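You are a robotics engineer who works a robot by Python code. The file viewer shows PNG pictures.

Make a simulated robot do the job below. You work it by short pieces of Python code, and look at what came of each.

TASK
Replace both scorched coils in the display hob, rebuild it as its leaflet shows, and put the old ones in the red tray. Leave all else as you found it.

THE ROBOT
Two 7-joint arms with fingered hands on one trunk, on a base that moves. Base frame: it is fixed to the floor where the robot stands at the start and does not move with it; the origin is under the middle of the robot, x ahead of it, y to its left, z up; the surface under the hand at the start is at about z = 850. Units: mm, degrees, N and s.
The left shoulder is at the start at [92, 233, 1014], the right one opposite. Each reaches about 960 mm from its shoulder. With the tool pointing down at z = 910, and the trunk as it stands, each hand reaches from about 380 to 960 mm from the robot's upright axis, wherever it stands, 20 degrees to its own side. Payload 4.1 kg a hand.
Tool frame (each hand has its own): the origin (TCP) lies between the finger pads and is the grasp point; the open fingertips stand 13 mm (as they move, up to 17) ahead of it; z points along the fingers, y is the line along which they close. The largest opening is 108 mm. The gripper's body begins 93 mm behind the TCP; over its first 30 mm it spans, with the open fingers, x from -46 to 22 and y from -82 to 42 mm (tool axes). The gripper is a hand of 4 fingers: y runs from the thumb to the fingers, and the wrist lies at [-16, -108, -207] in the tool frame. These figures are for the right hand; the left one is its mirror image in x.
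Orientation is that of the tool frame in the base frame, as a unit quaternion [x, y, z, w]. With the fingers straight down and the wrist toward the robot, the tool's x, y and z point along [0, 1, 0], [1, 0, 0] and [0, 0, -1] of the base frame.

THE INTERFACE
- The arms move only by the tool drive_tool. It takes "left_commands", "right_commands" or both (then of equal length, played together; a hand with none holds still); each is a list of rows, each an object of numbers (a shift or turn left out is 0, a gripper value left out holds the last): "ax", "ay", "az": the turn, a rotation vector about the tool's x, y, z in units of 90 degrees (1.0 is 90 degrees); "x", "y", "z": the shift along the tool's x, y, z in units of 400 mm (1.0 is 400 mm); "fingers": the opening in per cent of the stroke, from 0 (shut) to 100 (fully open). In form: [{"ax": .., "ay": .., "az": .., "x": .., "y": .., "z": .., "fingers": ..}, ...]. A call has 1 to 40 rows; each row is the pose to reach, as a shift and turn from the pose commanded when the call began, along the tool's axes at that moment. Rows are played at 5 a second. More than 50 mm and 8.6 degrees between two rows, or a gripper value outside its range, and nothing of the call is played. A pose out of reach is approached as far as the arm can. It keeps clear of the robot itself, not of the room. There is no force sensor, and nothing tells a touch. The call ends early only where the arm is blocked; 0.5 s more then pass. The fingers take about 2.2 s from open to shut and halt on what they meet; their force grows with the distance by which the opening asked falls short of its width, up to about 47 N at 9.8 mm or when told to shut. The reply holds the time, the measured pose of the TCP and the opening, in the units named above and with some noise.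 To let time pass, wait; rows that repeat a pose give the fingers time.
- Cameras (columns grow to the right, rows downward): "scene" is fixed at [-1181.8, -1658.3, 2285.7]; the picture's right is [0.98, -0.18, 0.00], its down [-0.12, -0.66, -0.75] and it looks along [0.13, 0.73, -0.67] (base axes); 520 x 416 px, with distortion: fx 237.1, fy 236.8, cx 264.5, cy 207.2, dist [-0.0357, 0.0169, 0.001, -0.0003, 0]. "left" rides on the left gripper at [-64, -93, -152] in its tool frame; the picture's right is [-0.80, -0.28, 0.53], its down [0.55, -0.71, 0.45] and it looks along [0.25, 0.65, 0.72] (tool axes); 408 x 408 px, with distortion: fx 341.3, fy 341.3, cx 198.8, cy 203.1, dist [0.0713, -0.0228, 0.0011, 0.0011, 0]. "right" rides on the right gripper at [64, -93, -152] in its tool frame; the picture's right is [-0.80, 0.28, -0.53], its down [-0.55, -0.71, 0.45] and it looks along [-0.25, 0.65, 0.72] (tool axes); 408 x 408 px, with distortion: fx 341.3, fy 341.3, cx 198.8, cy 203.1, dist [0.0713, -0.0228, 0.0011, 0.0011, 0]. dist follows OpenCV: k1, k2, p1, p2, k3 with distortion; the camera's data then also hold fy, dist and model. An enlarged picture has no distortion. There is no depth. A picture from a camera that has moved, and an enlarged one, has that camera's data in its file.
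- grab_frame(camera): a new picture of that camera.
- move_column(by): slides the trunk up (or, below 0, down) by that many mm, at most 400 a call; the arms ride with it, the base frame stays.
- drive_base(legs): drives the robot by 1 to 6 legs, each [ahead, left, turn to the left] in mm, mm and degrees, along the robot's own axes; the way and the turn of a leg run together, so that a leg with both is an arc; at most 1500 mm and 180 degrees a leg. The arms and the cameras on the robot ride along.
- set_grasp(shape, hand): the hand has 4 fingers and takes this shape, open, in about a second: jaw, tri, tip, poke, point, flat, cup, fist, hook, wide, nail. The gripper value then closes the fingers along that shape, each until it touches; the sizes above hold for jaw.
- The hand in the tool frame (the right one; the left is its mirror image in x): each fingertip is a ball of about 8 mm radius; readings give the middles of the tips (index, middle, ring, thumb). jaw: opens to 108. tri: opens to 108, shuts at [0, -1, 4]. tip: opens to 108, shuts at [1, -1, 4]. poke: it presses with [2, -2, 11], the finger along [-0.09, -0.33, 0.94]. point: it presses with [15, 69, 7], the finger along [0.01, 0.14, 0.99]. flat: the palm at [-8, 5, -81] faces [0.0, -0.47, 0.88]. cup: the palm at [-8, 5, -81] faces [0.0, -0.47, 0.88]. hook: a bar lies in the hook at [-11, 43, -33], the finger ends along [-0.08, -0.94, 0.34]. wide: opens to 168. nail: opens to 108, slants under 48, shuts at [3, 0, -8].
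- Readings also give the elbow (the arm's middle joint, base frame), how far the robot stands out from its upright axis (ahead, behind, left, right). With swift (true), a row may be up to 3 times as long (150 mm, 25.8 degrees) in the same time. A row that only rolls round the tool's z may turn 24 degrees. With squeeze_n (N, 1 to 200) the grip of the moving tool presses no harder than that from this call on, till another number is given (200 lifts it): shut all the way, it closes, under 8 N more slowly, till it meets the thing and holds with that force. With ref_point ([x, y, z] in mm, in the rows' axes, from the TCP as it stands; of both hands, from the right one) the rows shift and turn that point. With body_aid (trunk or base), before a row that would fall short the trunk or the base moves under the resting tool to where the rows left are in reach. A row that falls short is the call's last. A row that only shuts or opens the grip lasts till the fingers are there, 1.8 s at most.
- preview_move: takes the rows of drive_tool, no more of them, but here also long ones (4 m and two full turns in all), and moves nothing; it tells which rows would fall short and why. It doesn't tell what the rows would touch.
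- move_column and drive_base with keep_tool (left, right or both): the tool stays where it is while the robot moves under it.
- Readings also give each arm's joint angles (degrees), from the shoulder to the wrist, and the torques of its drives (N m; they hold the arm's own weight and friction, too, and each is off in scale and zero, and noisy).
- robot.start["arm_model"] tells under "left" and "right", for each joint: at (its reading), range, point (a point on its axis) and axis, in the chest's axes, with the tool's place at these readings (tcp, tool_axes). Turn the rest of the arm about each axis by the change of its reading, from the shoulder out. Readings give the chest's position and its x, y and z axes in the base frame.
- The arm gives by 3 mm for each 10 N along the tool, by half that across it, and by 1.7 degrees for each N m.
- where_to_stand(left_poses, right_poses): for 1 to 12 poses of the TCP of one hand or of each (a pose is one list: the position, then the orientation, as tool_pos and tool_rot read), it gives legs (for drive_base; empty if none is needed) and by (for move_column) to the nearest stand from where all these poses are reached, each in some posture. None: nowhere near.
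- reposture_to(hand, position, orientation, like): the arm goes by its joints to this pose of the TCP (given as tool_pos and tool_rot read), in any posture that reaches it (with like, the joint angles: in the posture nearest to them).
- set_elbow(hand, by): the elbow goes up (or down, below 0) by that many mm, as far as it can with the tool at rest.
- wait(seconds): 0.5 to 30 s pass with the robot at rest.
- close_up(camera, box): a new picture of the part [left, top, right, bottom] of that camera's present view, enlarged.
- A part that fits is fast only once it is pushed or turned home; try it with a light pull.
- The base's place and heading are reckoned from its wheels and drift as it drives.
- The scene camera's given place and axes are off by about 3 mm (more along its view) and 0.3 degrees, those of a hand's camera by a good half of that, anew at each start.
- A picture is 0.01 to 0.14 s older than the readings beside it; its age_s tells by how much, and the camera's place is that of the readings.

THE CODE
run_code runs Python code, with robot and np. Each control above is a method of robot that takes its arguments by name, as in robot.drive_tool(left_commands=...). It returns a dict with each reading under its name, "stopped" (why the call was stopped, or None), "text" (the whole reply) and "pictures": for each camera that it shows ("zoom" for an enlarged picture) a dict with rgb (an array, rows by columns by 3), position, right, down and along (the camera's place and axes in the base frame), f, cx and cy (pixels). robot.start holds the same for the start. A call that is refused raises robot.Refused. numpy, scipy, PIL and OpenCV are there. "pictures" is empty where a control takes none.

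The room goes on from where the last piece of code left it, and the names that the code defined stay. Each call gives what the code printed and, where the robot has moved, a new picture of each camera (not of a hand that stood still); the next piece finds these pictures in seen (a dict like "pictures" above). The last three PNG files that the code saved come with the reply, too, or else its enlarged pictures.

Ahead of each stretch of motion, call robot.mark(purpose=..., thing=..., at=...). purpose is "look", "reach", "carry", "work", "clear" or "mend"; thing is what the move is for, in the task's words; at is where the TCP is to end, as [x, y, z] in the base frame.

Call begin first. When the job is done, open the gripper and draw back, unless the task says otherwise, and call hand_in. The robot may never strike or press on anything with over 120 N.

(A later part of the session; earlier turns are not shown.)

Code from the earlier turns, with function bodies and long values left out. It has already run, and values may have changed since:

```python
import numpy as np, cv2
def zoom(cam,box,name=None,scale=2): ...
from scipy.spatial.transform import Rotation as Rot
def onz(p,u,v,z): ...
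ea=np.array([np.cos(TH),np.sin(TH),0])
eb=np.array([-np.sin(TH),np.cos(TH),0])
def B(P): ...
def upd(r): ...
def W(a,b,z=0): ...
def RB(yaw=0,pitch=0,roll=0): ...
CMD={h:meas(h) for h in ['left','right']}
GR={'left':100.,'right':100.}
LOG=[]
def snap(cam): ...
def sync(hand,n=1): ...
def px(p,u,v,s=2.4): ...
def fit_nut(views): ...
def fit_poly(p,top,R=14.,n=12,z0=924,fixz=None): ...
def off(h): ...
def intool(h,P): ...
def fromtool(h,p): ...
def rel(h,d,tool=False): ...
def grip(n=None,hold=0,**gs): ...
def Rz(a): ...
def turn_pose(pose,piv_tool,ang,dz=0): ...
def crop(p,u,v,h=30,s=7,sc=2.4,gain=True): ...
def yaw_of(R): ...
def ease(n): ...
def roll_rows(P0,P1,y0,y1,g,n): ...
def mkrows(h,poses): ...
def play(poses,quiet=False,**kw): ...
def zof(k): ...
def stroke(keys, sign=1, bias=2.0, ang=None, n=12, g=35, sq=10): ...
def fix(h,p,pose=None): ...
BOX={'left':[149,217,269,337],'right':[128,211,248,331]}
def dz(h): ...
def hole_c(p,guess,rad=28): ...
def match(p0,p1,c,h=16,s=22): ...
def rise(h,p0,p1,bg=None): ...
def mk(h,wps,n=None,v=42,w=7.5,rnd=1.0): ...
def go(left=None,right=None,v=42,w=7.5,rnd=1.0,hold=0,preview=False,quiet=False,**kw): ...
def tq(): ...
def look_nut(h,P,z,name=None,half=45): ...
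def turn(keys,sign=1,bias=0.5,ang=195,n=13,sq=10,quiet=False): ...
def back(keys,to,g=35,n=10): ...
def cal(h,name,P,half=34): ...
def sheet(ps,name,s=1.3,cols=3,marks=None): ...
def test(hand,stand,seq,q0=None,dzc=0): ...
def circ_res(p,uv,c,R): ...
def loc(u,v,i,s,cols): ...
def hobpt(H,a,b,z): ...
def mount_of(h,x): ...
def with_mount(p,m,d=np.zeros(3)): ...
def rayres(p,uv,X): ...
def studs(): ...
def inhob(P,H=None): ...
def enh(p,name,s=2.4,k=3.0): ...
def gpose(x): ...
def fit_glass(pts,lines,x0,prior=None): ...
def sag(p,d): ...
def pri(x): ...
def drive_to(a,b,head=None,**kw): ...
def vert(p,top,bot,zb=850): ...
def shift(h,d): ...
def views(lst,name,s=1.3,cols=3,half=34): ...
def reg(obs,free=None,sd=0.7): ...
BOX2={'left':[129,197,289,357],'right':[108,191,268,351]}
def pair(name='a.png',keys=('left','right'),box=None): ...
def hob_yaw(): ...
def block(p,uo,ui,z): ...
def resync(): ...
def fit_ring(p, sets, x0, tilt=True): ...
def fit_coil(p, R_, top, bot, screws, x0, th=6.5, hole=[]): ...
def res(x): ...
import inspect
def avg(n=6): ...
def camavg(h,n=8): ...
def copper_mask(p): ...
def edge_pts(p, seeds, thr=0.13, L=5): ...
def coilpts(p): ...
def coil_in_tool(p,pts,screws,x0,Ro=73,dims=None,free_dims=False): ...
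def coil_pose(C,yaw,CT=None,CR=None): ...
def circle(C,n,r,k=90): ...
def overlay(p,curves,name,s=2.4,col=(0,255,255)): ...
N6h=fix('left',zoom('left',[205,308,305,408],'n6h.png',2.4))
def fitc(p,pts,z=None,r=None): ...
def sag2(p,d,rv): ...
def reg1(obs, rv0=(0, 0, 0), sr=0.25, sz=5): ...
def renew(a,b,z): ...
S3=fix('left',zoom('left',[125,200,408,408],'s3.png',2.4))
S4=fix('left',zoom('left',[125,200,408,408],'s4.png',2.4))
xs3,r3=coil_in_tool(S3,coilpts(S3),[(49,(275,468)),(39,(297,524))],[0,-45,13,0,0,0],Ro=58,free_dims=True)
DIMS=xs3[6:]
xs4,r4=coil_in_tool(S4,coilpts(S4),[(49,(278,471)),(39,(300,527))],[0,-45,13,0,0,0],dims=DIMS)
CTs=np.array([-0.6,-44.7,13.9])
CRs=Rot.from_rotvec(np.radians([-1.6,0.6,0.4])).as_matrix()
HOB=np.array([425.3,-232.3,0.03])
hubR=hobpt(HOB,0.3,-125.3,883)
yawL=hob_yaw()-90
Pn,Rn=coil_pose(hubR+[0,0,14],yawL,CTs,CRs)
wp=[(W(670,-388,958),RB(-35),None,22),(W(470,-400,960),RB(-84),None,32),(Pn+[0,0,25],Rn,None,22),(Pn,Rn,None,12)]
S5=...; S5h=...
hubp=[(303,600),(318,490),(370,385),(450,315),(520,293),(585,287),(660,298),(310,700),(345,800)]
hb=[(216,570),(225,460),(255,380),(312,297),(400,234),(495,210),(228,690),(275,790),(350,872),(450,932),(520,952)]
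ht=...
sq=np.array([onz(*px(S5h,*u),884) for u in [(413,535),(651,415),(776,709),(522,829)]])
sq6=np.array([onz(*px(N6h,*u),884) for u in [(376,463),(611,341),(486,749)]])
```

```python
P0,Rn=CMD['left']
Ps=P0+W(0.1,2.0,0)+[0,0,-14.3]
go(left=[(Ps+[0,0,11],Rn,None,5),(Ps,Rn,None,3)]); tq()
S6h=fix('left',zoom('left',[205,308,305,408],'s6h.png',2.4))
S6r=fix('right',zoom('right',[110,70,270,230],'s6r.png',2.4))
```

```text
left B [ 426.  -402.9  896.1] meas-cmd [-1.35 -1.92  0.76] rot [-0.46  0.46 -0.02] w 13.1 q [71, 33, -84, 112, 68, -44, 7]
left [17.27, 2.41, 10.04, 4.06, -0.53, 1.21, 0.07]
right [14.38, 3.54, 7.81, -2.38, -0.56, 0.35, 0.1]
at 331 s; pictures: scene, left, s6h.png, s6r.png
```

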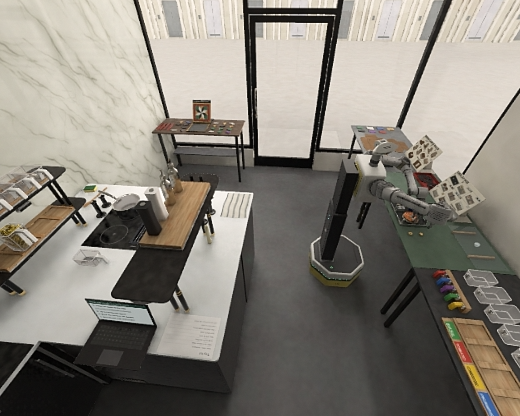

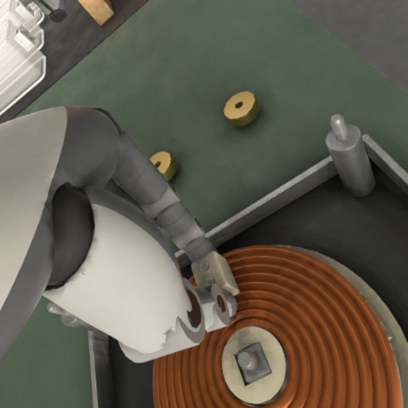

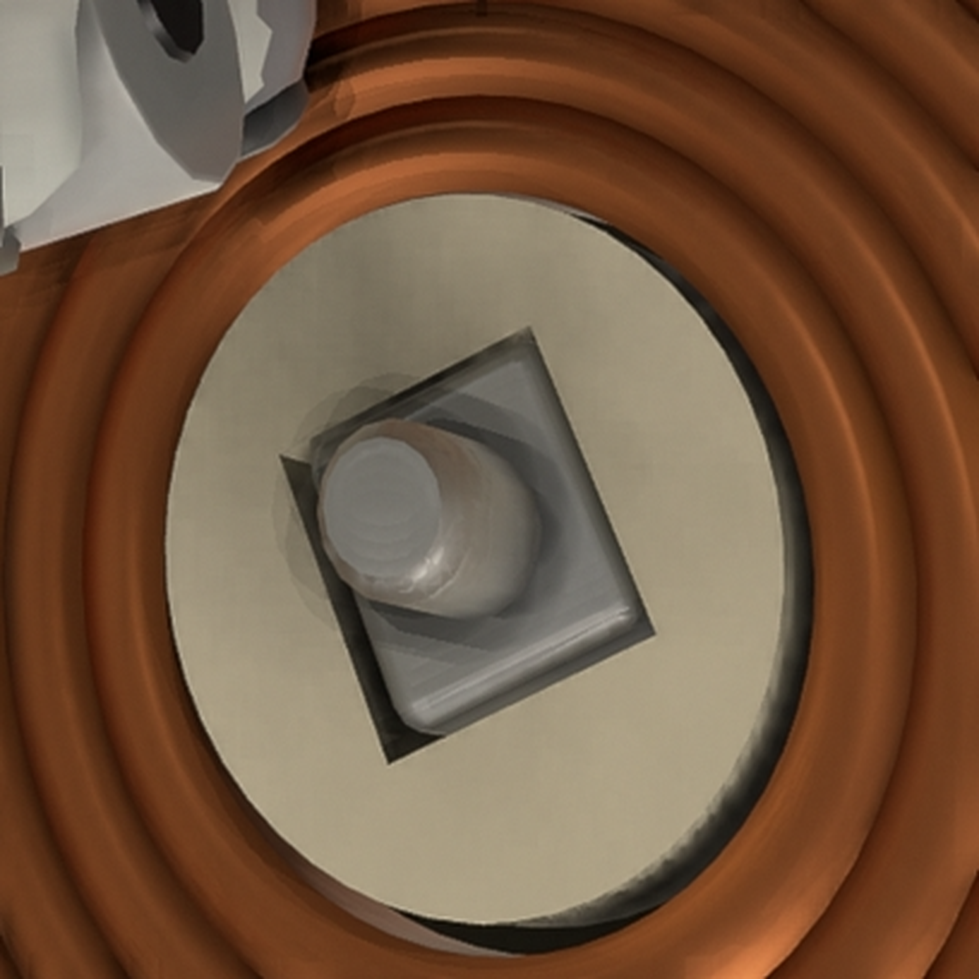

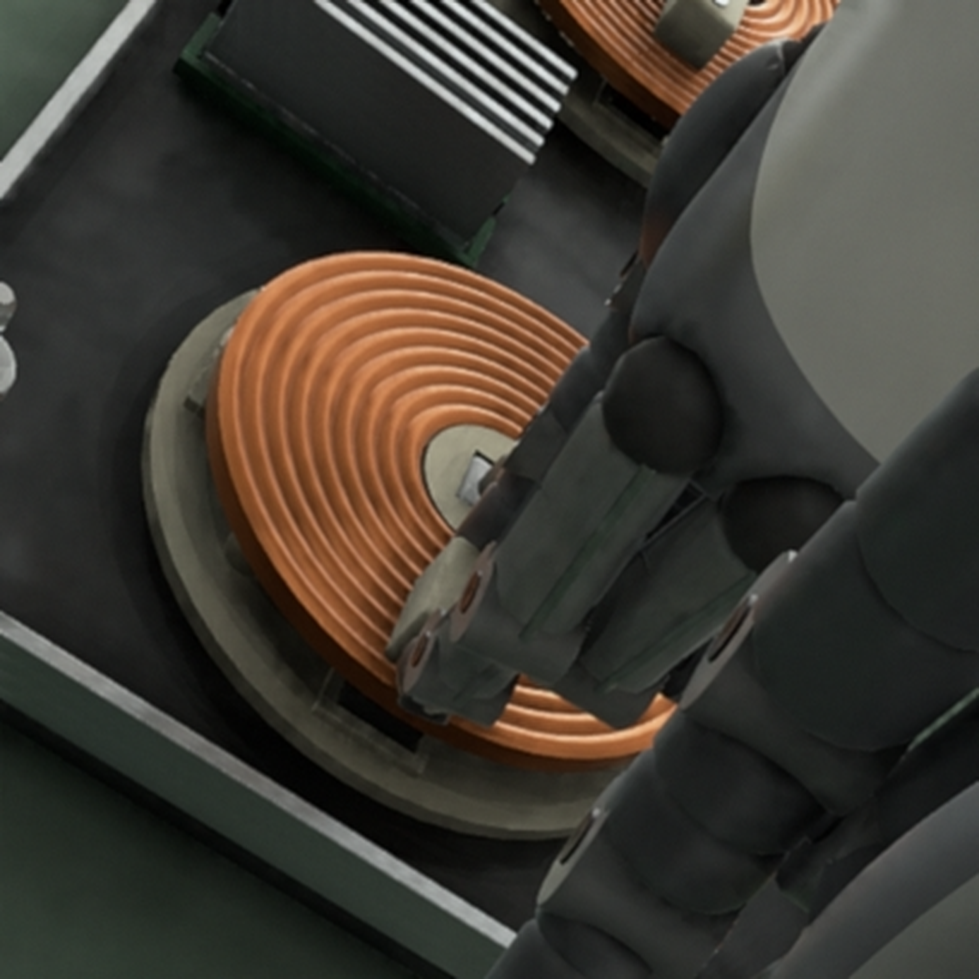

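```python
robot.mark(purpose='clear',thing='new small coil',at=[float(v) for v in Ps+W(20,50,70)])
grip(left=28)
go(left=[(Ps+[0,0,35],Rn,None,16),(Ps+W(20,50,70),RB(-80),None,30)])
S7r=fix('right',zoom('right',[110,30,310,230],'s7r.png',2.4))
cL=renew(627,-89,863); cR=renew(609,-261,863)
robot.mark(purpose='reach',thing='both sensor caps',at=[float(v) for v in cL])
for h in ('left','right'):
    upd(robot.set_grasp(shape='tri',hand=h)); GR[h]=100.
wl=[(cL+[0,0,75]-25*ea,RB(-30),49),(cL+[0,0,45],RB(-30),49,20)]
wr=[(cR+[0,0,95]-30*ea-40*eb,RB(46),49),(cR+[0,0,45],RB(43),49,20)]
print(go(left=wl,right=wr,preview=True))
```

```text
left B [ 426.1 -402.8  896.2] meas-cmd [-1.25 -1.92  0.86] rot [-0.25  0.32 -0.02] w 32.2 q [71, 32, -84, 112, 68, -44, 7]
  tips [[-0.2, 23.2, 3.3], [8.3, -3.2, -54.8], [27.4, -7.9, -60.8], [2.3, -24.6, 2.5]]
left B [ 447.3 -350.8  967.3] meas-cmd [ 0.42 -0.23  1.96] rot [-0.21  0.35 -0.  ] w 32.0 q [72, 43, -79, 120, 67, -47, 16]
14 rows; every row is in reach
True
at 337 s; pictures: scene, right, left, s7r.png
```

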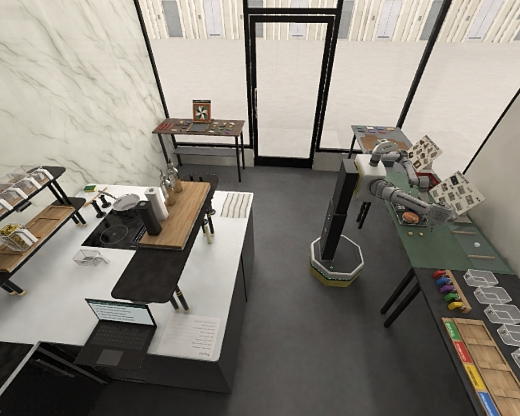

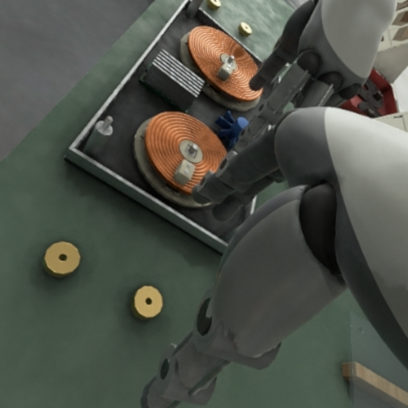

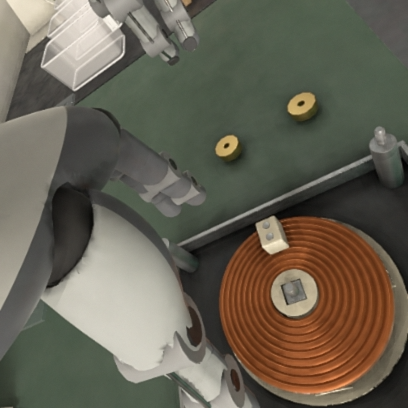

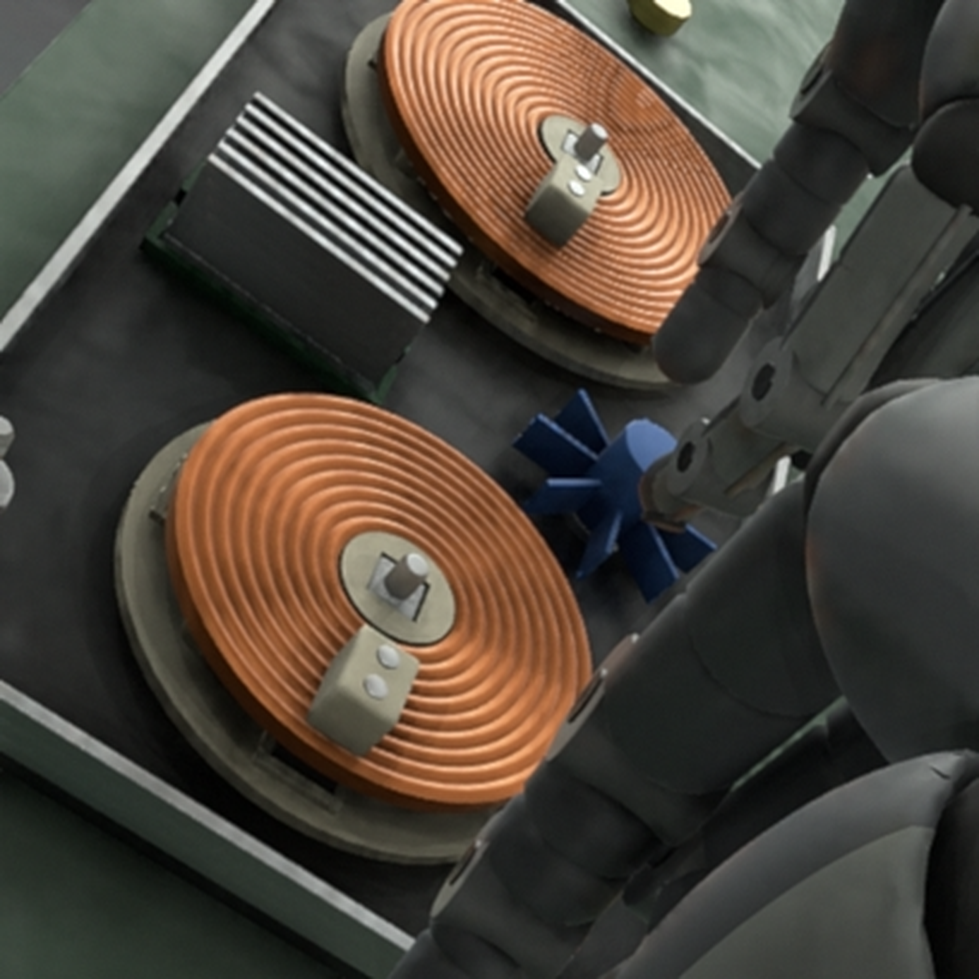

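```python
go(left=wl,right=wr)
C1=views([('left','capL',cL+[0,0,2]),('right','capR',cR+[0,0,2])],'v.png',2,2,50)
```

```text
left B [632.6 -76.3 906.4] meas-cmd [-1.05  0.1  -1.6 ] rot [-0.45  0.18 -0.12] w 51.9 q [59, 59, -74, 100, 56, -41, 35]
right B [ 617.2 -248.6  908.4] meas-cmd [-2.23  0.42  0.4 ] rot [ 0.18  0.3  -0.15] w 52.6 q [82, 32, -98, 92, 51, -37, 58]
at 341 s; pictures: scene, right, left, v.png
```

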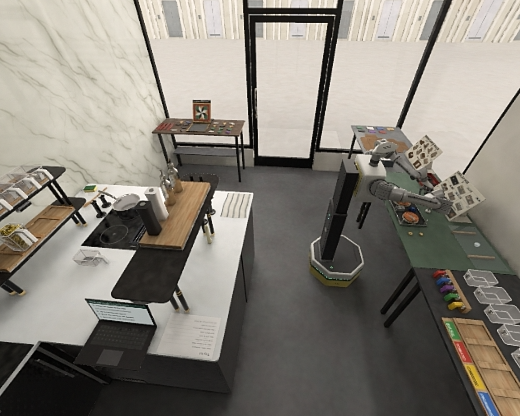

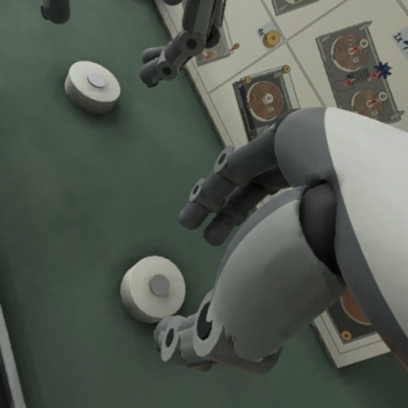

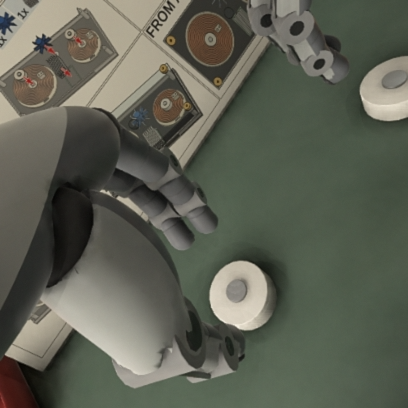

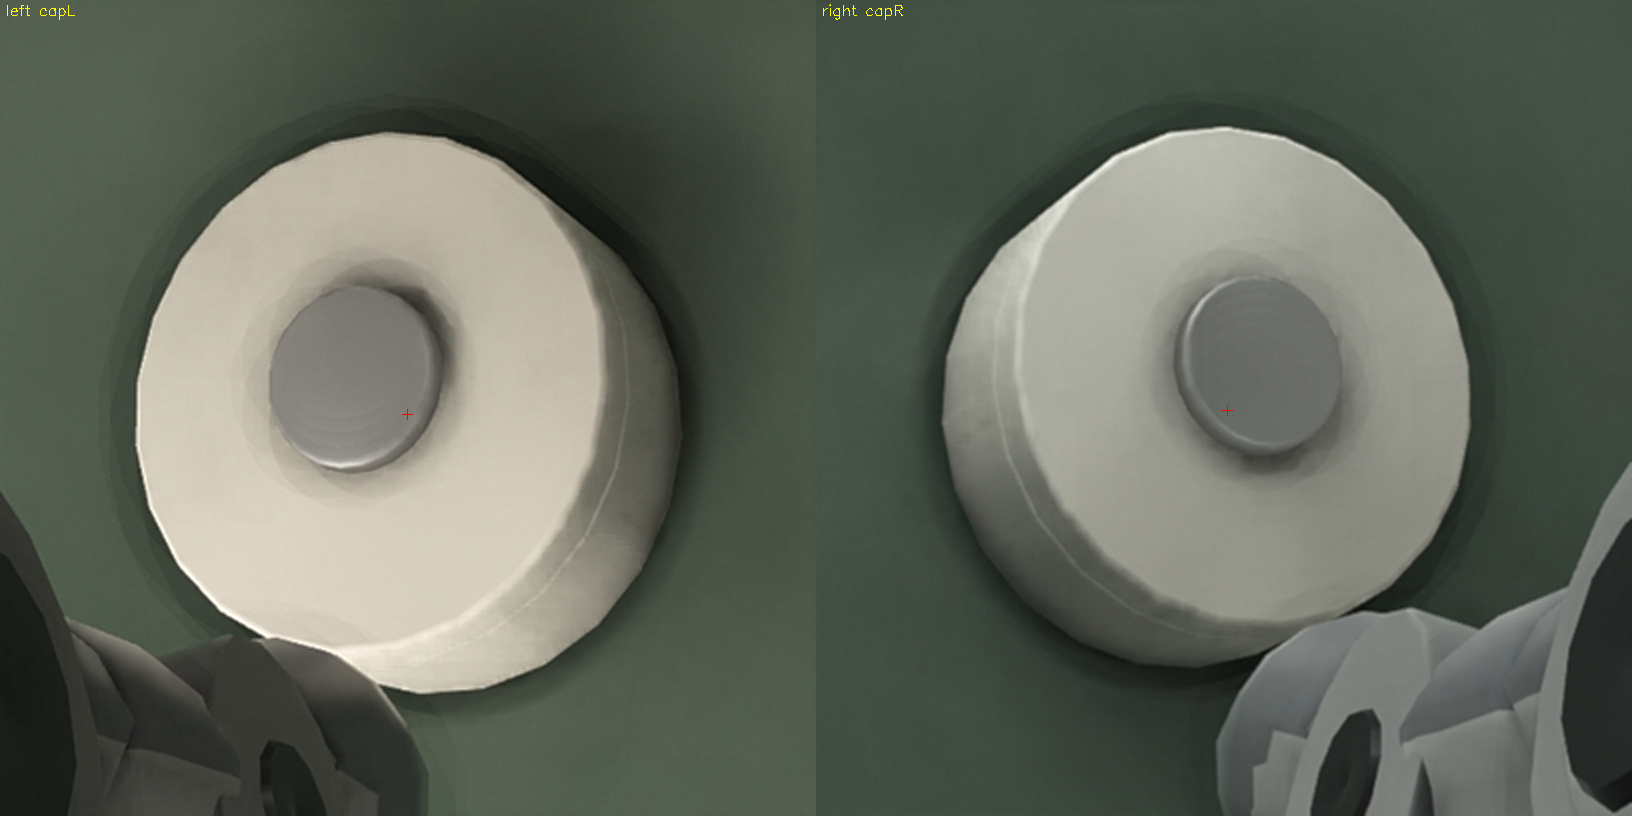

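```python
bL=onz(C1[0],*loc(349,374,0,2,2),865.9); bR=onz(C1[1],*loc(1265,361,1,2,2),865.9); print(B(bL),B(bR))
C2=views([('right','capL',bL),('left','capR',bR)],'v.png',2,2,34)
```

```text
[639.2 -76.1 865.9] [ 623.6 -246.1  865.9]
at 341 s; pictures: v.png
```

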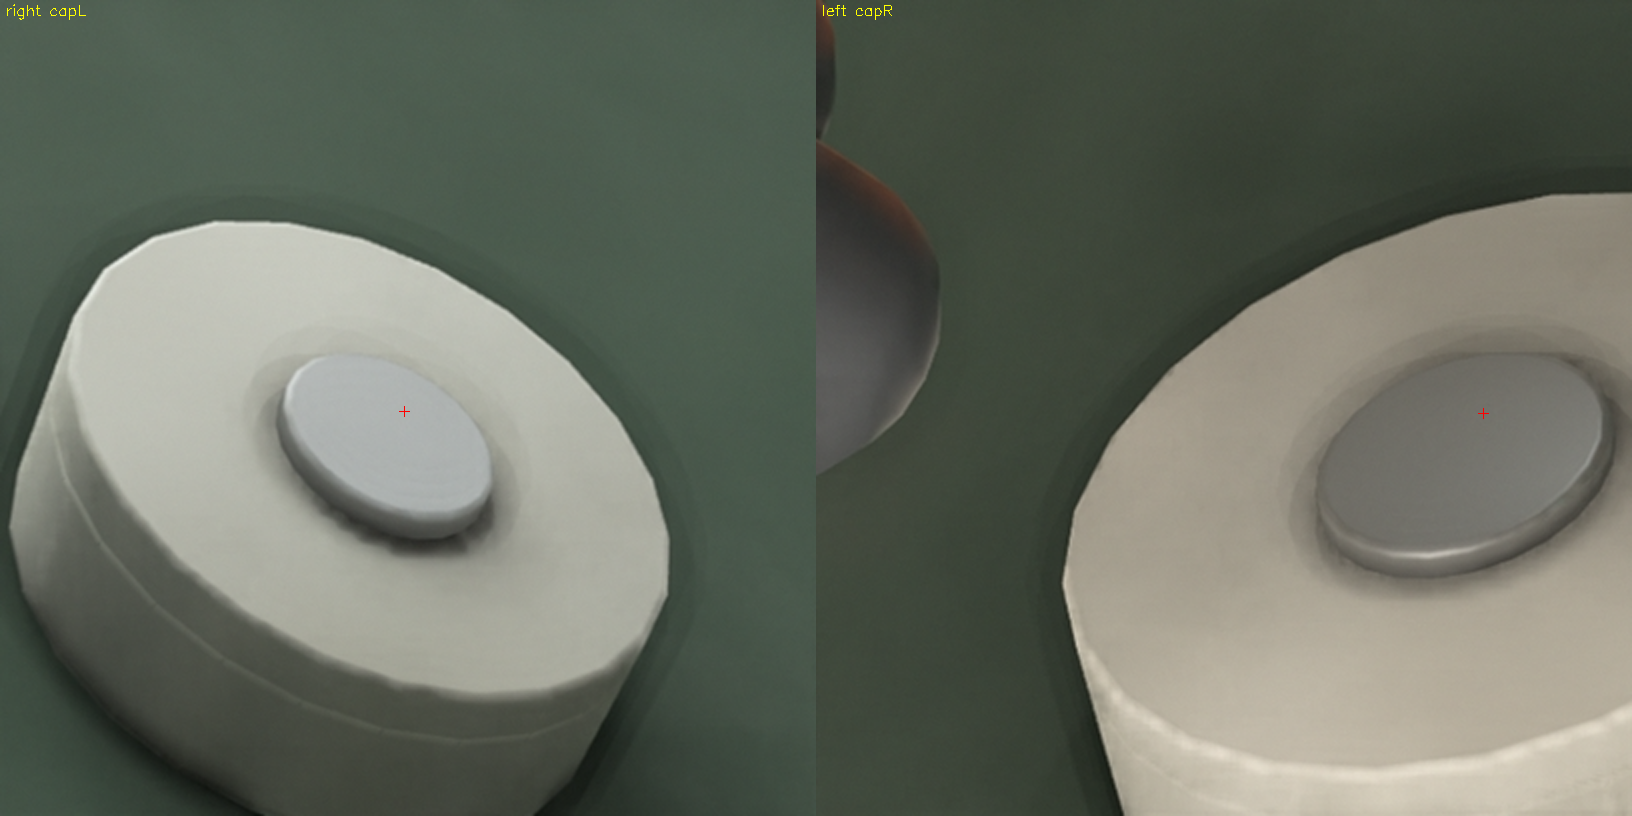

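```python
gL=np.r_[bL[:2],863.4]+W(0.3,-0.3,0); gR=np.r_[bR[:2],863.0]+W(0.3,0.3,0)
go(left=[(gL+[0,0,22],RB(-30),49,18),(gL,RB(-30),49,9)],right=[(gR+[0,0,22],RB(43),49,18),(gR,RB(43),49,9)]); tq()
grip(n=18,hold=2,left=0,right=0)
print(BOX,BOX2)
K1=pair('a.png',box={'left':[140,215,260,335],'right':[148,215,268,335]})
```

```text
left B [638.8 -78.7 862.9] meas-cmd [-1.21 -2.06 -0.5 ] rot [-0.45  0.18 -0.12] w 52.0 q [56, 56, -75, 95, 54, -38, 34]
right B [ 620.4 -245.3  863. ] meas-cmd [-3.3   1.37  0.  ] rot [ 0.12  0.2  -0.05] w 52.5 q [78, 28, -99, 86, 47, -34, 58]
left [16.05, 7.21, 9.19, 1.8, -0.69, 1.09, -0.03]
right [23.32, 6.63, 8.76, -1.52, -1.15, 0.39, 0.06]
left B [638.6 -78.6 862.5] meas-cmd [-1.41 -1.86 -0.9 ] rot [-0.56  0.14 -0.12] w 29.8 q [56, 56, -75, 95, 53, -38, 34]
right B [ 620.9 -245.3  862.9] meas-cmd [-2.8   1.17 -0.1 ] rot [ 0.18  0.3  -0.05] w 31.8 q [78, 28, -99, 86, 48, -34, 58]
  tips [[-8.4, 22.9, 4.7], [9.0, 20.8, 3.9], [26.9, -6.2, -69.3], [1.8, -25.7, 3.3]]
  tips [[8.9, 22.8, 3.6], [-10.0, 22.3, 3.9], [-27.0, -6.3, -68.5], [-2.4, -24.7, 2.2]]
{'left': [149, 217, 269, 337], 'right': [128, 211, 248, 331]} {'left': [129, 197, 289, 357], 'right': [108, 191, 268, 351]}
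at 344 s; pictures: scene, right, left, a.png
```

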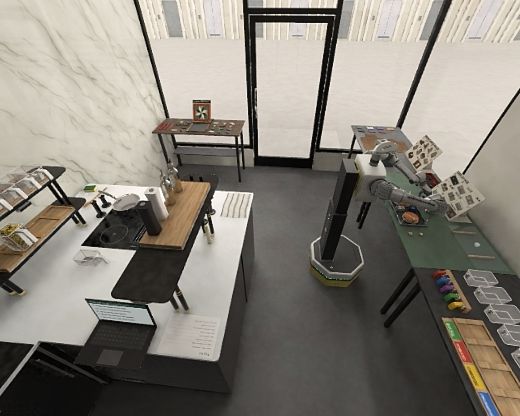

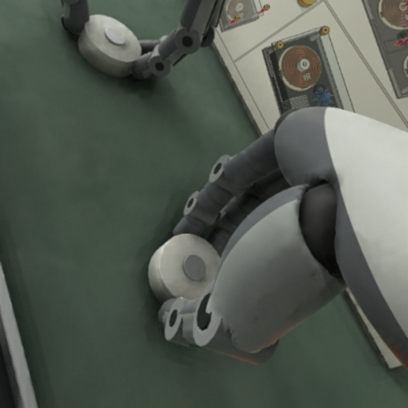

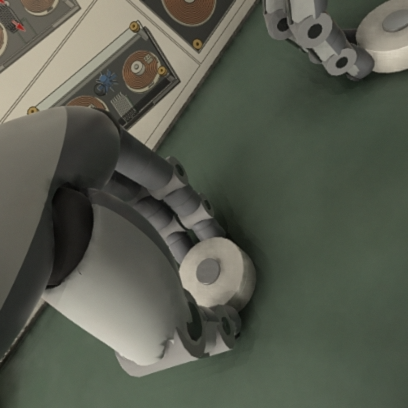

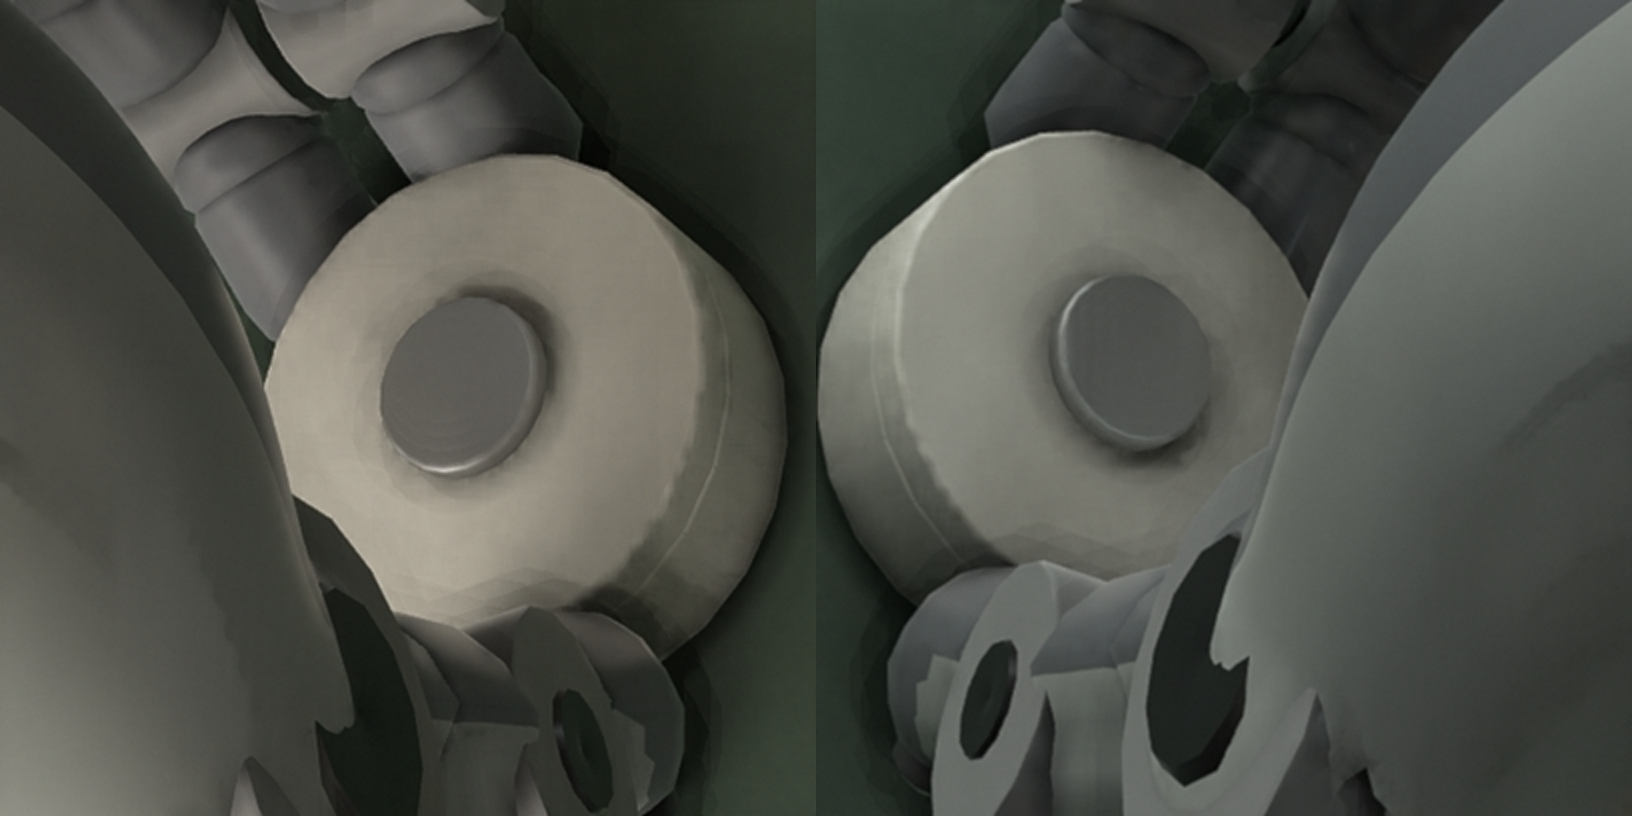

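```python
for h,u,i in (('left',(457,382),0),('right',(1136,359),1)):
    X=onz(K1[h],*loc(*u,i,2,2),865.9); print(h,CMD[h][1].T@(X-CMD[h][0]))
pL=W(425.2,-127.4,893); pR=hobpt(HOB,0.3,-125.3,893)
robot.mark(purpose='carry',thing='both sensor caps',at=[float(v) for v in pL+[0,0,3.3]])
wl=[(gL+[0,0,40],RB(-30),None,18),(gL+[0,0,85]-50*ea,RB(-30),None,35),(pL+[0,0,62]+20*ea,RB(-30),None,40),(pL+[0,0,55],RB(-30),None,15)]
wr=[(gR+[0,0,40],RB(43),None,18),(gR+[0,0,85]-45*ea-25*eb,RB(43),None,35),(pR+[0,0,62]+18*ea+10*eb,RB(43),None,40),(pR+[0,0,55],RB(43),None,15)]
if go(left=wl,right=wr,preview=True):
    go(left=wl,right=wr)
    C3=views([('left','pinL',pL),('right','pinR',pR),('left','cap',CMD['left'][0]+[0,0,2.5]),('right','cap',CMD['right'][0]+[0,0,2.5])],'v.png',1.8,2,45)
```

```text
left [-1.92  0.16 -2.5 ]
right [-0.95  1.01 -2.9 ]
12 rows; every row is in reach
left B [ 423.6 -127.8  948. ] meas-cmd [-1.66 -0.02  0.  ] rot [-0.45  0.18 -0.12] w 29.9 q [47, 70, -72, 140, 31, -59, 62]
right B [ 423.6 -357.3  948.5] meas-cmd [-1.95  0.76  0.5 ] rot [ 0.18  0.3  -0.05] w 30.1 q [74, 56, -98, 136, 28, -54, 76]
at 348 s; pictures: scene, right, left, v.png
```

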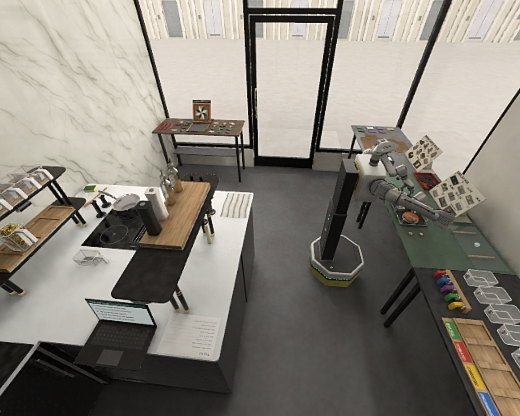

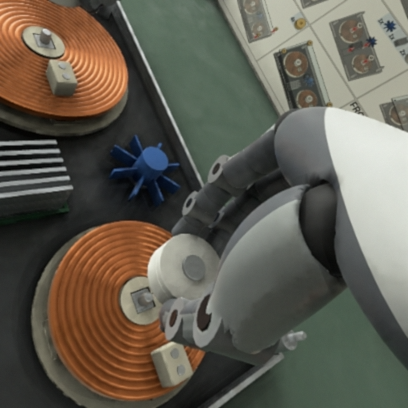

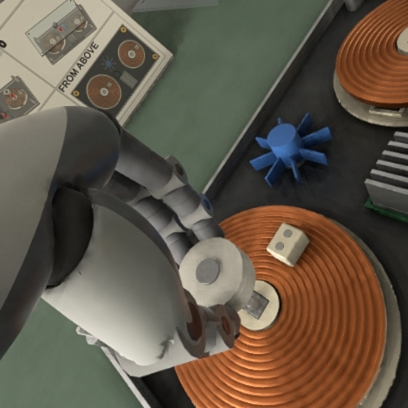

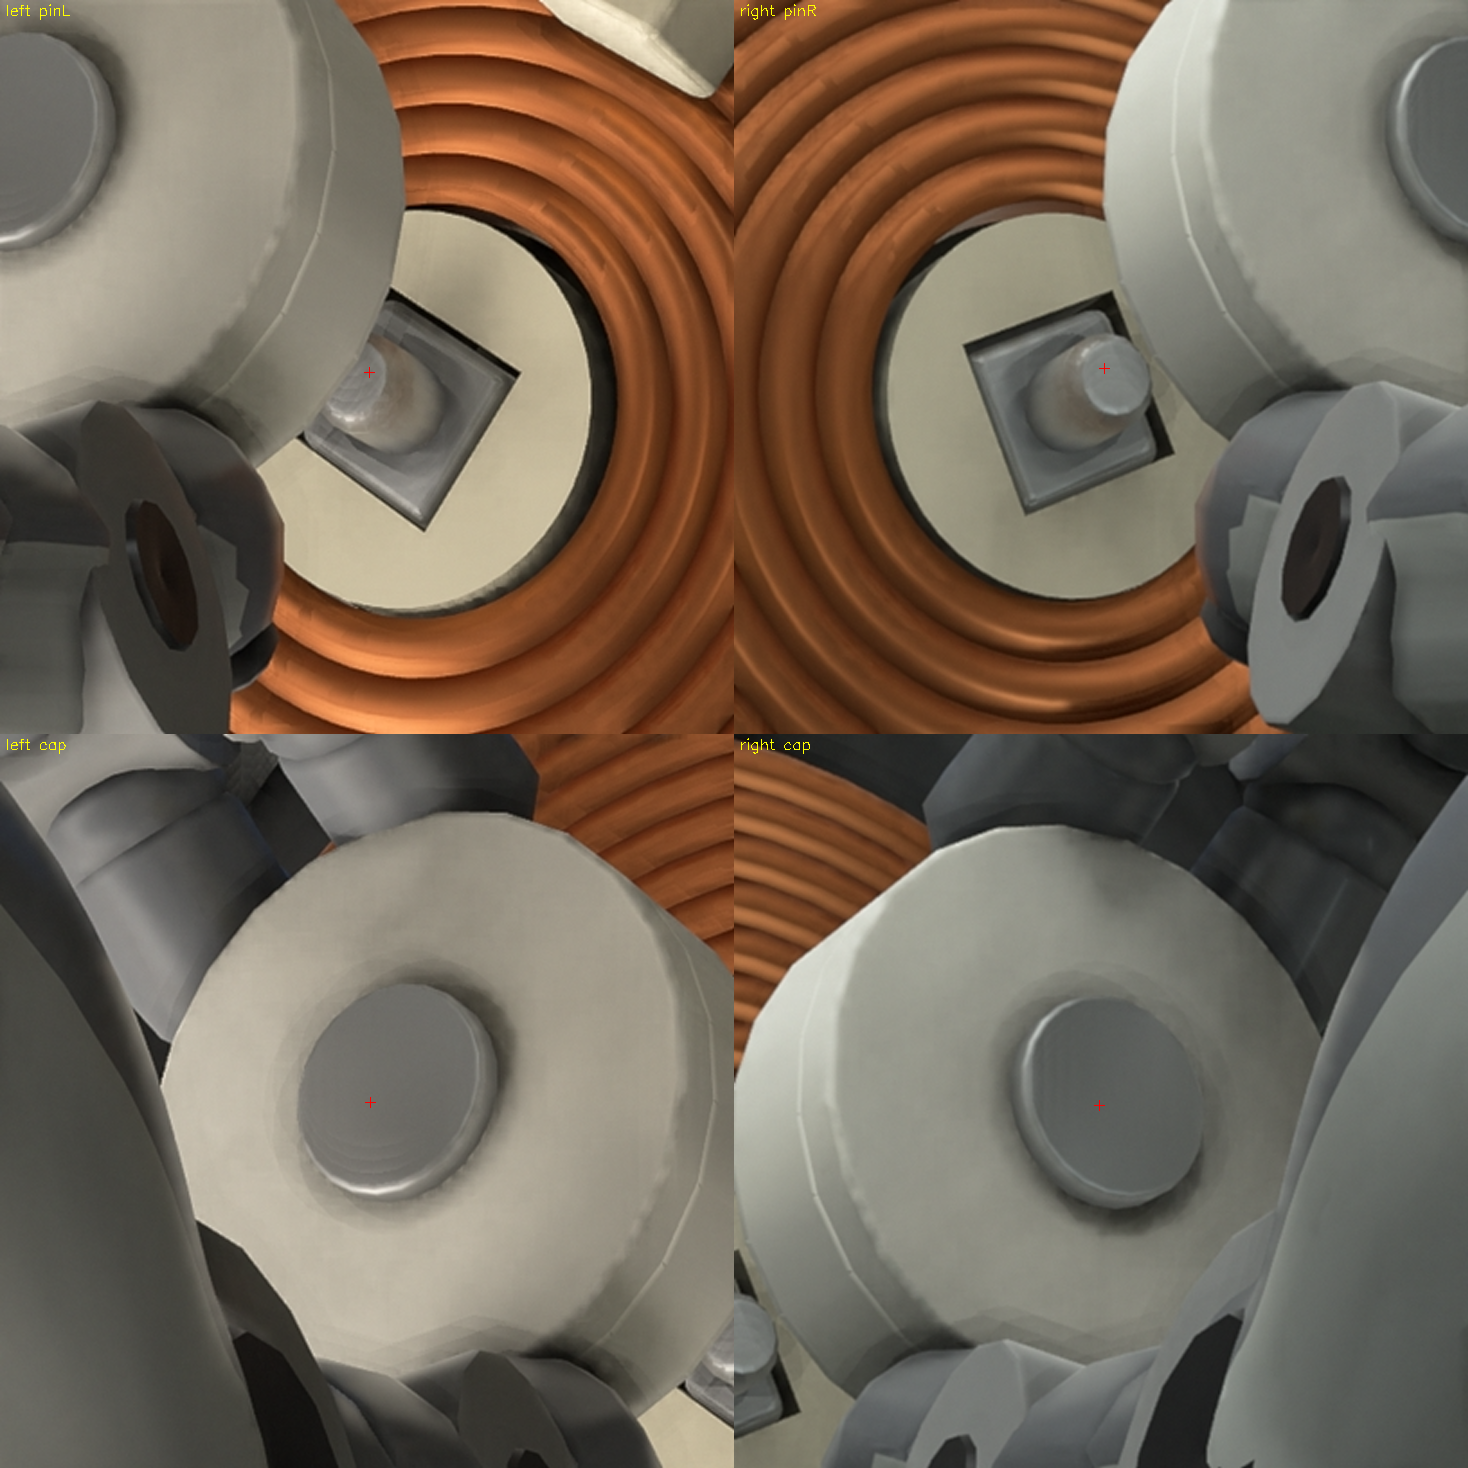

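```python
tg={}
for h,i,up,uc,zc in (('left',0,(353,373),(390,1086),2.5),('right',1,(1115,374),(1117,1096),2.9)):
    pin=onz(C3[i],*loc(*up,i,1.8,2),893); j=i+2
    u,v=uc; n=int(round(408*1.8)); cap=onz(C3[j],*loc(u,v,j,1.8,2),CMD[h][0][2]+zc)
    print(h,'pin',B(pin),'cap',B(cap),CMD[h][1].T@(cap-CMD[h][0]))
    tg[h]=np.r_[CMD[h][0][:2]+pin[:2]-cap[:2],899.4-zc]
    print(B(tg[h]))
go(**{h:[(tg[h]+[0,0,22],None,None,14),(tg[h]+[0,0,12],None,None,6),(tg[h]+[0,0,5.5],None,None,3)] for h in tg}); tq()
K2=pair('a.png',box={'left':[140,215,260,335],'right':[148,215,268,335]})
C4=views([('right','capL',tg['left']),('left','capR',tg['right'])],'v.png',2,2,40)
```

```text
left pin [ 426.3 -126.6  893. ] cap [ 424.5 -128.9  950.5] [-1.67  0.19 -2.5 ]
[ 427.  -125.1  896.9]
right pin [ 426.4 -358.4  893. ] cap [ 427.  -357.5  950.9] [-0.86  1.08 -2.9 ]
[ 425.  -358.5  896.5]
left B [ 427.4 -126.3  902.2] meas-cmd [ 0.1  -1.33 -0.2 ] rot [-0.45  0.18 -0.12] w 29.9 q [42, 67, -73, 136, 25, -57, 62]
right B [ 423.7 -357.9  904.2] meas-cmd [-1.06  0.84  2.2 ] rot [ 0.22  0.14 -0.05] w 30.2 q [69, 53, -99, 132, 22, -53, 76]
left [11.2, 5.93, 8.27, 6.11, -0.83, 0.91, -0.11]
right [16.68, 6.98, 6.59, 2.35, -1.11, 0.03, 0.05]
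at 350 s; pictures: scene, right, left, a.png, v.png
```

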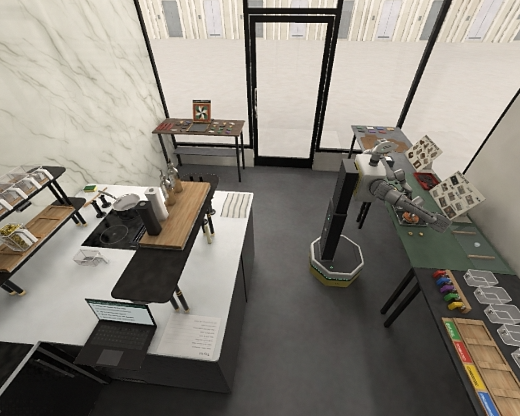

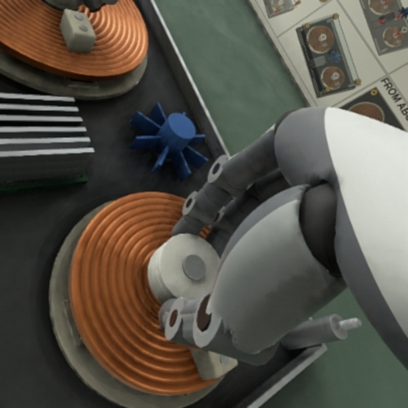

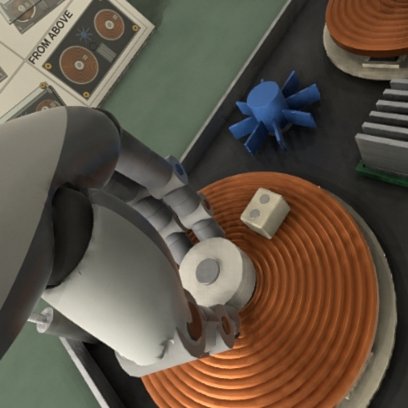

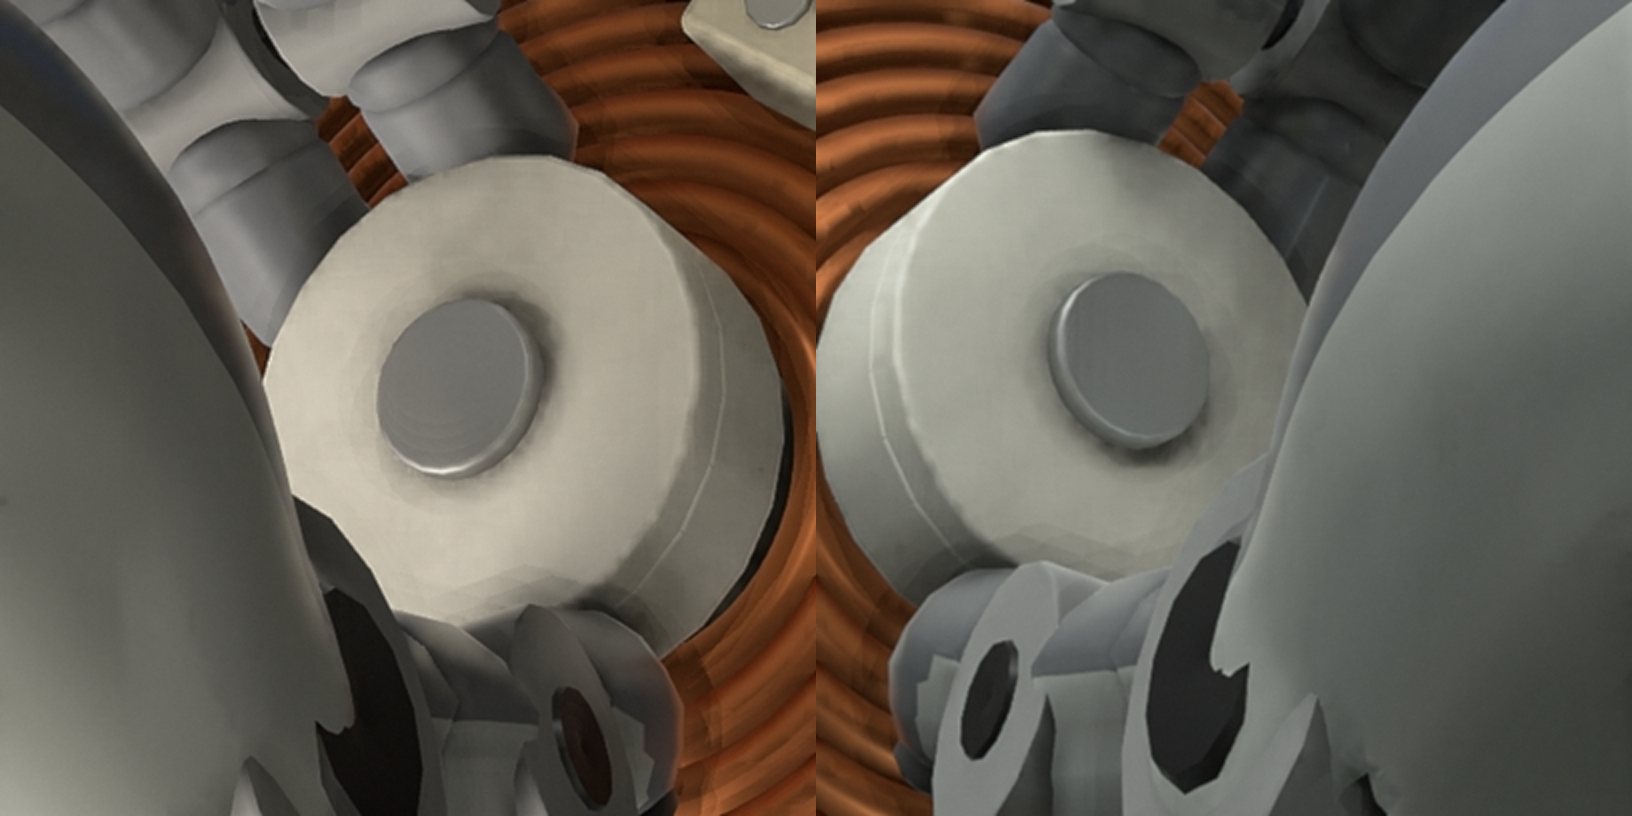

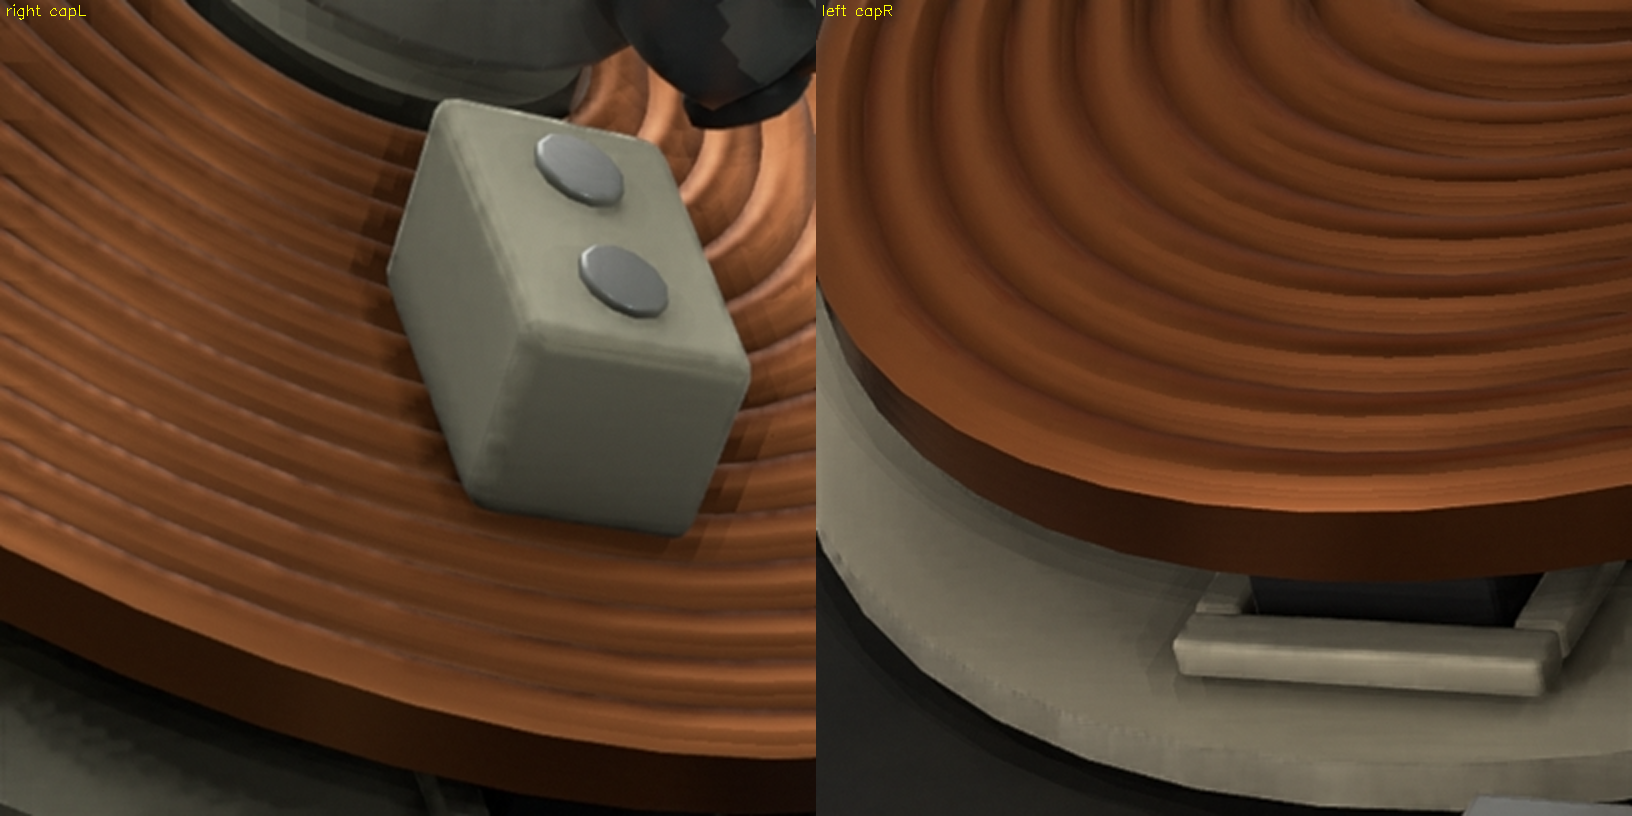

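```python
for l in LOG[-3:]:
    for h in ('left','right'): print(l['t'],h,B(l[h+'_tool_pos']),l[h+'_joint torques'],np.round(l[h+'_joint angles'],1).tolist())
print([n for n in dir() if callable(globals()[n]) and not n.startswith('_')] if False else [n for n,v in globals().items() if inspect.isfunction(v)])
```

```text
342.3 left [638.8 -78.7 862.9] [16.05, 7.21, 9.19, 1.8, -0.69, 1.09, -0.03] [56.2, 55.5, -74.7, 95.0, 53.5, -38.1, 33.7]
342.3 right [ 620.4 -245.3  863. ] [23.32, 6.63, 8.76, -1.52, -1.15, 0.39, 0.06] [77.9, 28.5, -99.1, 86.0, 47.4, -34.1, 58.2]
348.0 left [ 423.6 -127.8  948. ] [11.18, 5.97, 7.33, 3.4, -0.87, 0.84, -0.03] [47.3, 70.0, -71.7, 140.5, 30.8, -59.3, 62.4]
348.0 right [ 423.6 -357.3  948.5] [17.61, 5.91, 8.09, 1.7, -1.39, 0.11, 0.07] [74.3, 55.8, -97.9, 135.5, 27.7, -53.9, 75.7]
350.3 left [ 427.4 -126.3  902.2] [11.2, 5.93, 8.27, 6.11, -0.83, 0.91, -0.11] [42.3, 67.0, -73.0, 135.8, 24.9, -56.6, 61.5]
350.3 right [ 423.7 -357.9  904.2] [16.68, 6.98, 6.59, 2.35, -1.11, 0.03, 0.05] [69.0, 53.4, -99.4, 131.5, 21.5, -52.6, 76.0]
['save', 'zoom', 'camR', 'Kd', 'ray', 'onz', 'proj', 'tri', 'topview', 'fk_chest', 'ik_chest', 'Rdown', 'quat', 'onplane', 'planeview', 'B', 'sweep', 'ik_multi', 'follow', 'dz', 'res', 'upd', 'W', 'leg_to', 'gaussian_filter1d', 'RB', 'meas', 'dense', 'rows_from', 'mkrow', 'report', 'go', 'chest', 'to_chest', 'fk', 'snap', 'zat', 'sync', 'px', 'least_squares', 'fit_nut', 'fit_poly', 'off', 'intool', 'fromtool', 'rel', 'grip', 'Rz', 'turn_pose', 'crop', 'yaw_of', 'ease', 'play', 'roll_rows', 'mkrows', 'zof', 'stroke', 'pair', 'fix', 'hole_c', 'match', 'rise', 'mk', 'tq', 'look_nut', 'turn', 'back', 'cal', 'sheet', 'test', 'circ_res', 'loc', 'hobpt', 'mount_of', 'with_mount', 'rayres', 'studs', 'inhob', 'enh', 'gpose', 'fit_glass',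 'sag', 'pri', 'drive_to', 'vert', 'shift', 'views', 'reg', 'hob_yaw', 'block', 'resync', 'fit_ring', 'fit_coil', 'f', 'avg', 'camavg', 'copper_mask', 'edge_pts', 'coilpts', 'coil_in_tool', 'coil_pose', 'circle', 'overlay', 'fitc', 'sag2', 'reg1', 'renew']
at 350 s; pictures: none, as the robot has not moved
```

```python
robot.mark(purpose='work',thing='press both sensor caps home',at=[float(v) for v in tg['left']])
go(**{h:[(tg[h]+[0,0,0.0],None,None,2)] for h in tg}); tq()
K3=pair('a.png',box={'left':[140,215,260,335],'right':[148,215,268,335]})
```

```text
left B [ 426.3 -127.   896.5] meas-cmd [-1.2  -1.73 -0.4 ] rot [-0.56  0.14 -0.12] w 30.4 q [42, 67, -73, 135, 24, -56, 61]
right B [ 423.3 -358.1  902.5] meas-cmd [-1.56  0.74  6.  ] rot [ 0.16  0.04 -0.05] w 31.9 q [69, 53, -99, 131, 21, -52, 76]
left [10.65, 6.83, 5.84, 5.52, -0.49, 0.33, 0.08]
right [12.09, 6.03, 2.9, 0.79, -0.05, -0.21, -0.14]
at 352 s; pictures: scene, left, a.png
```

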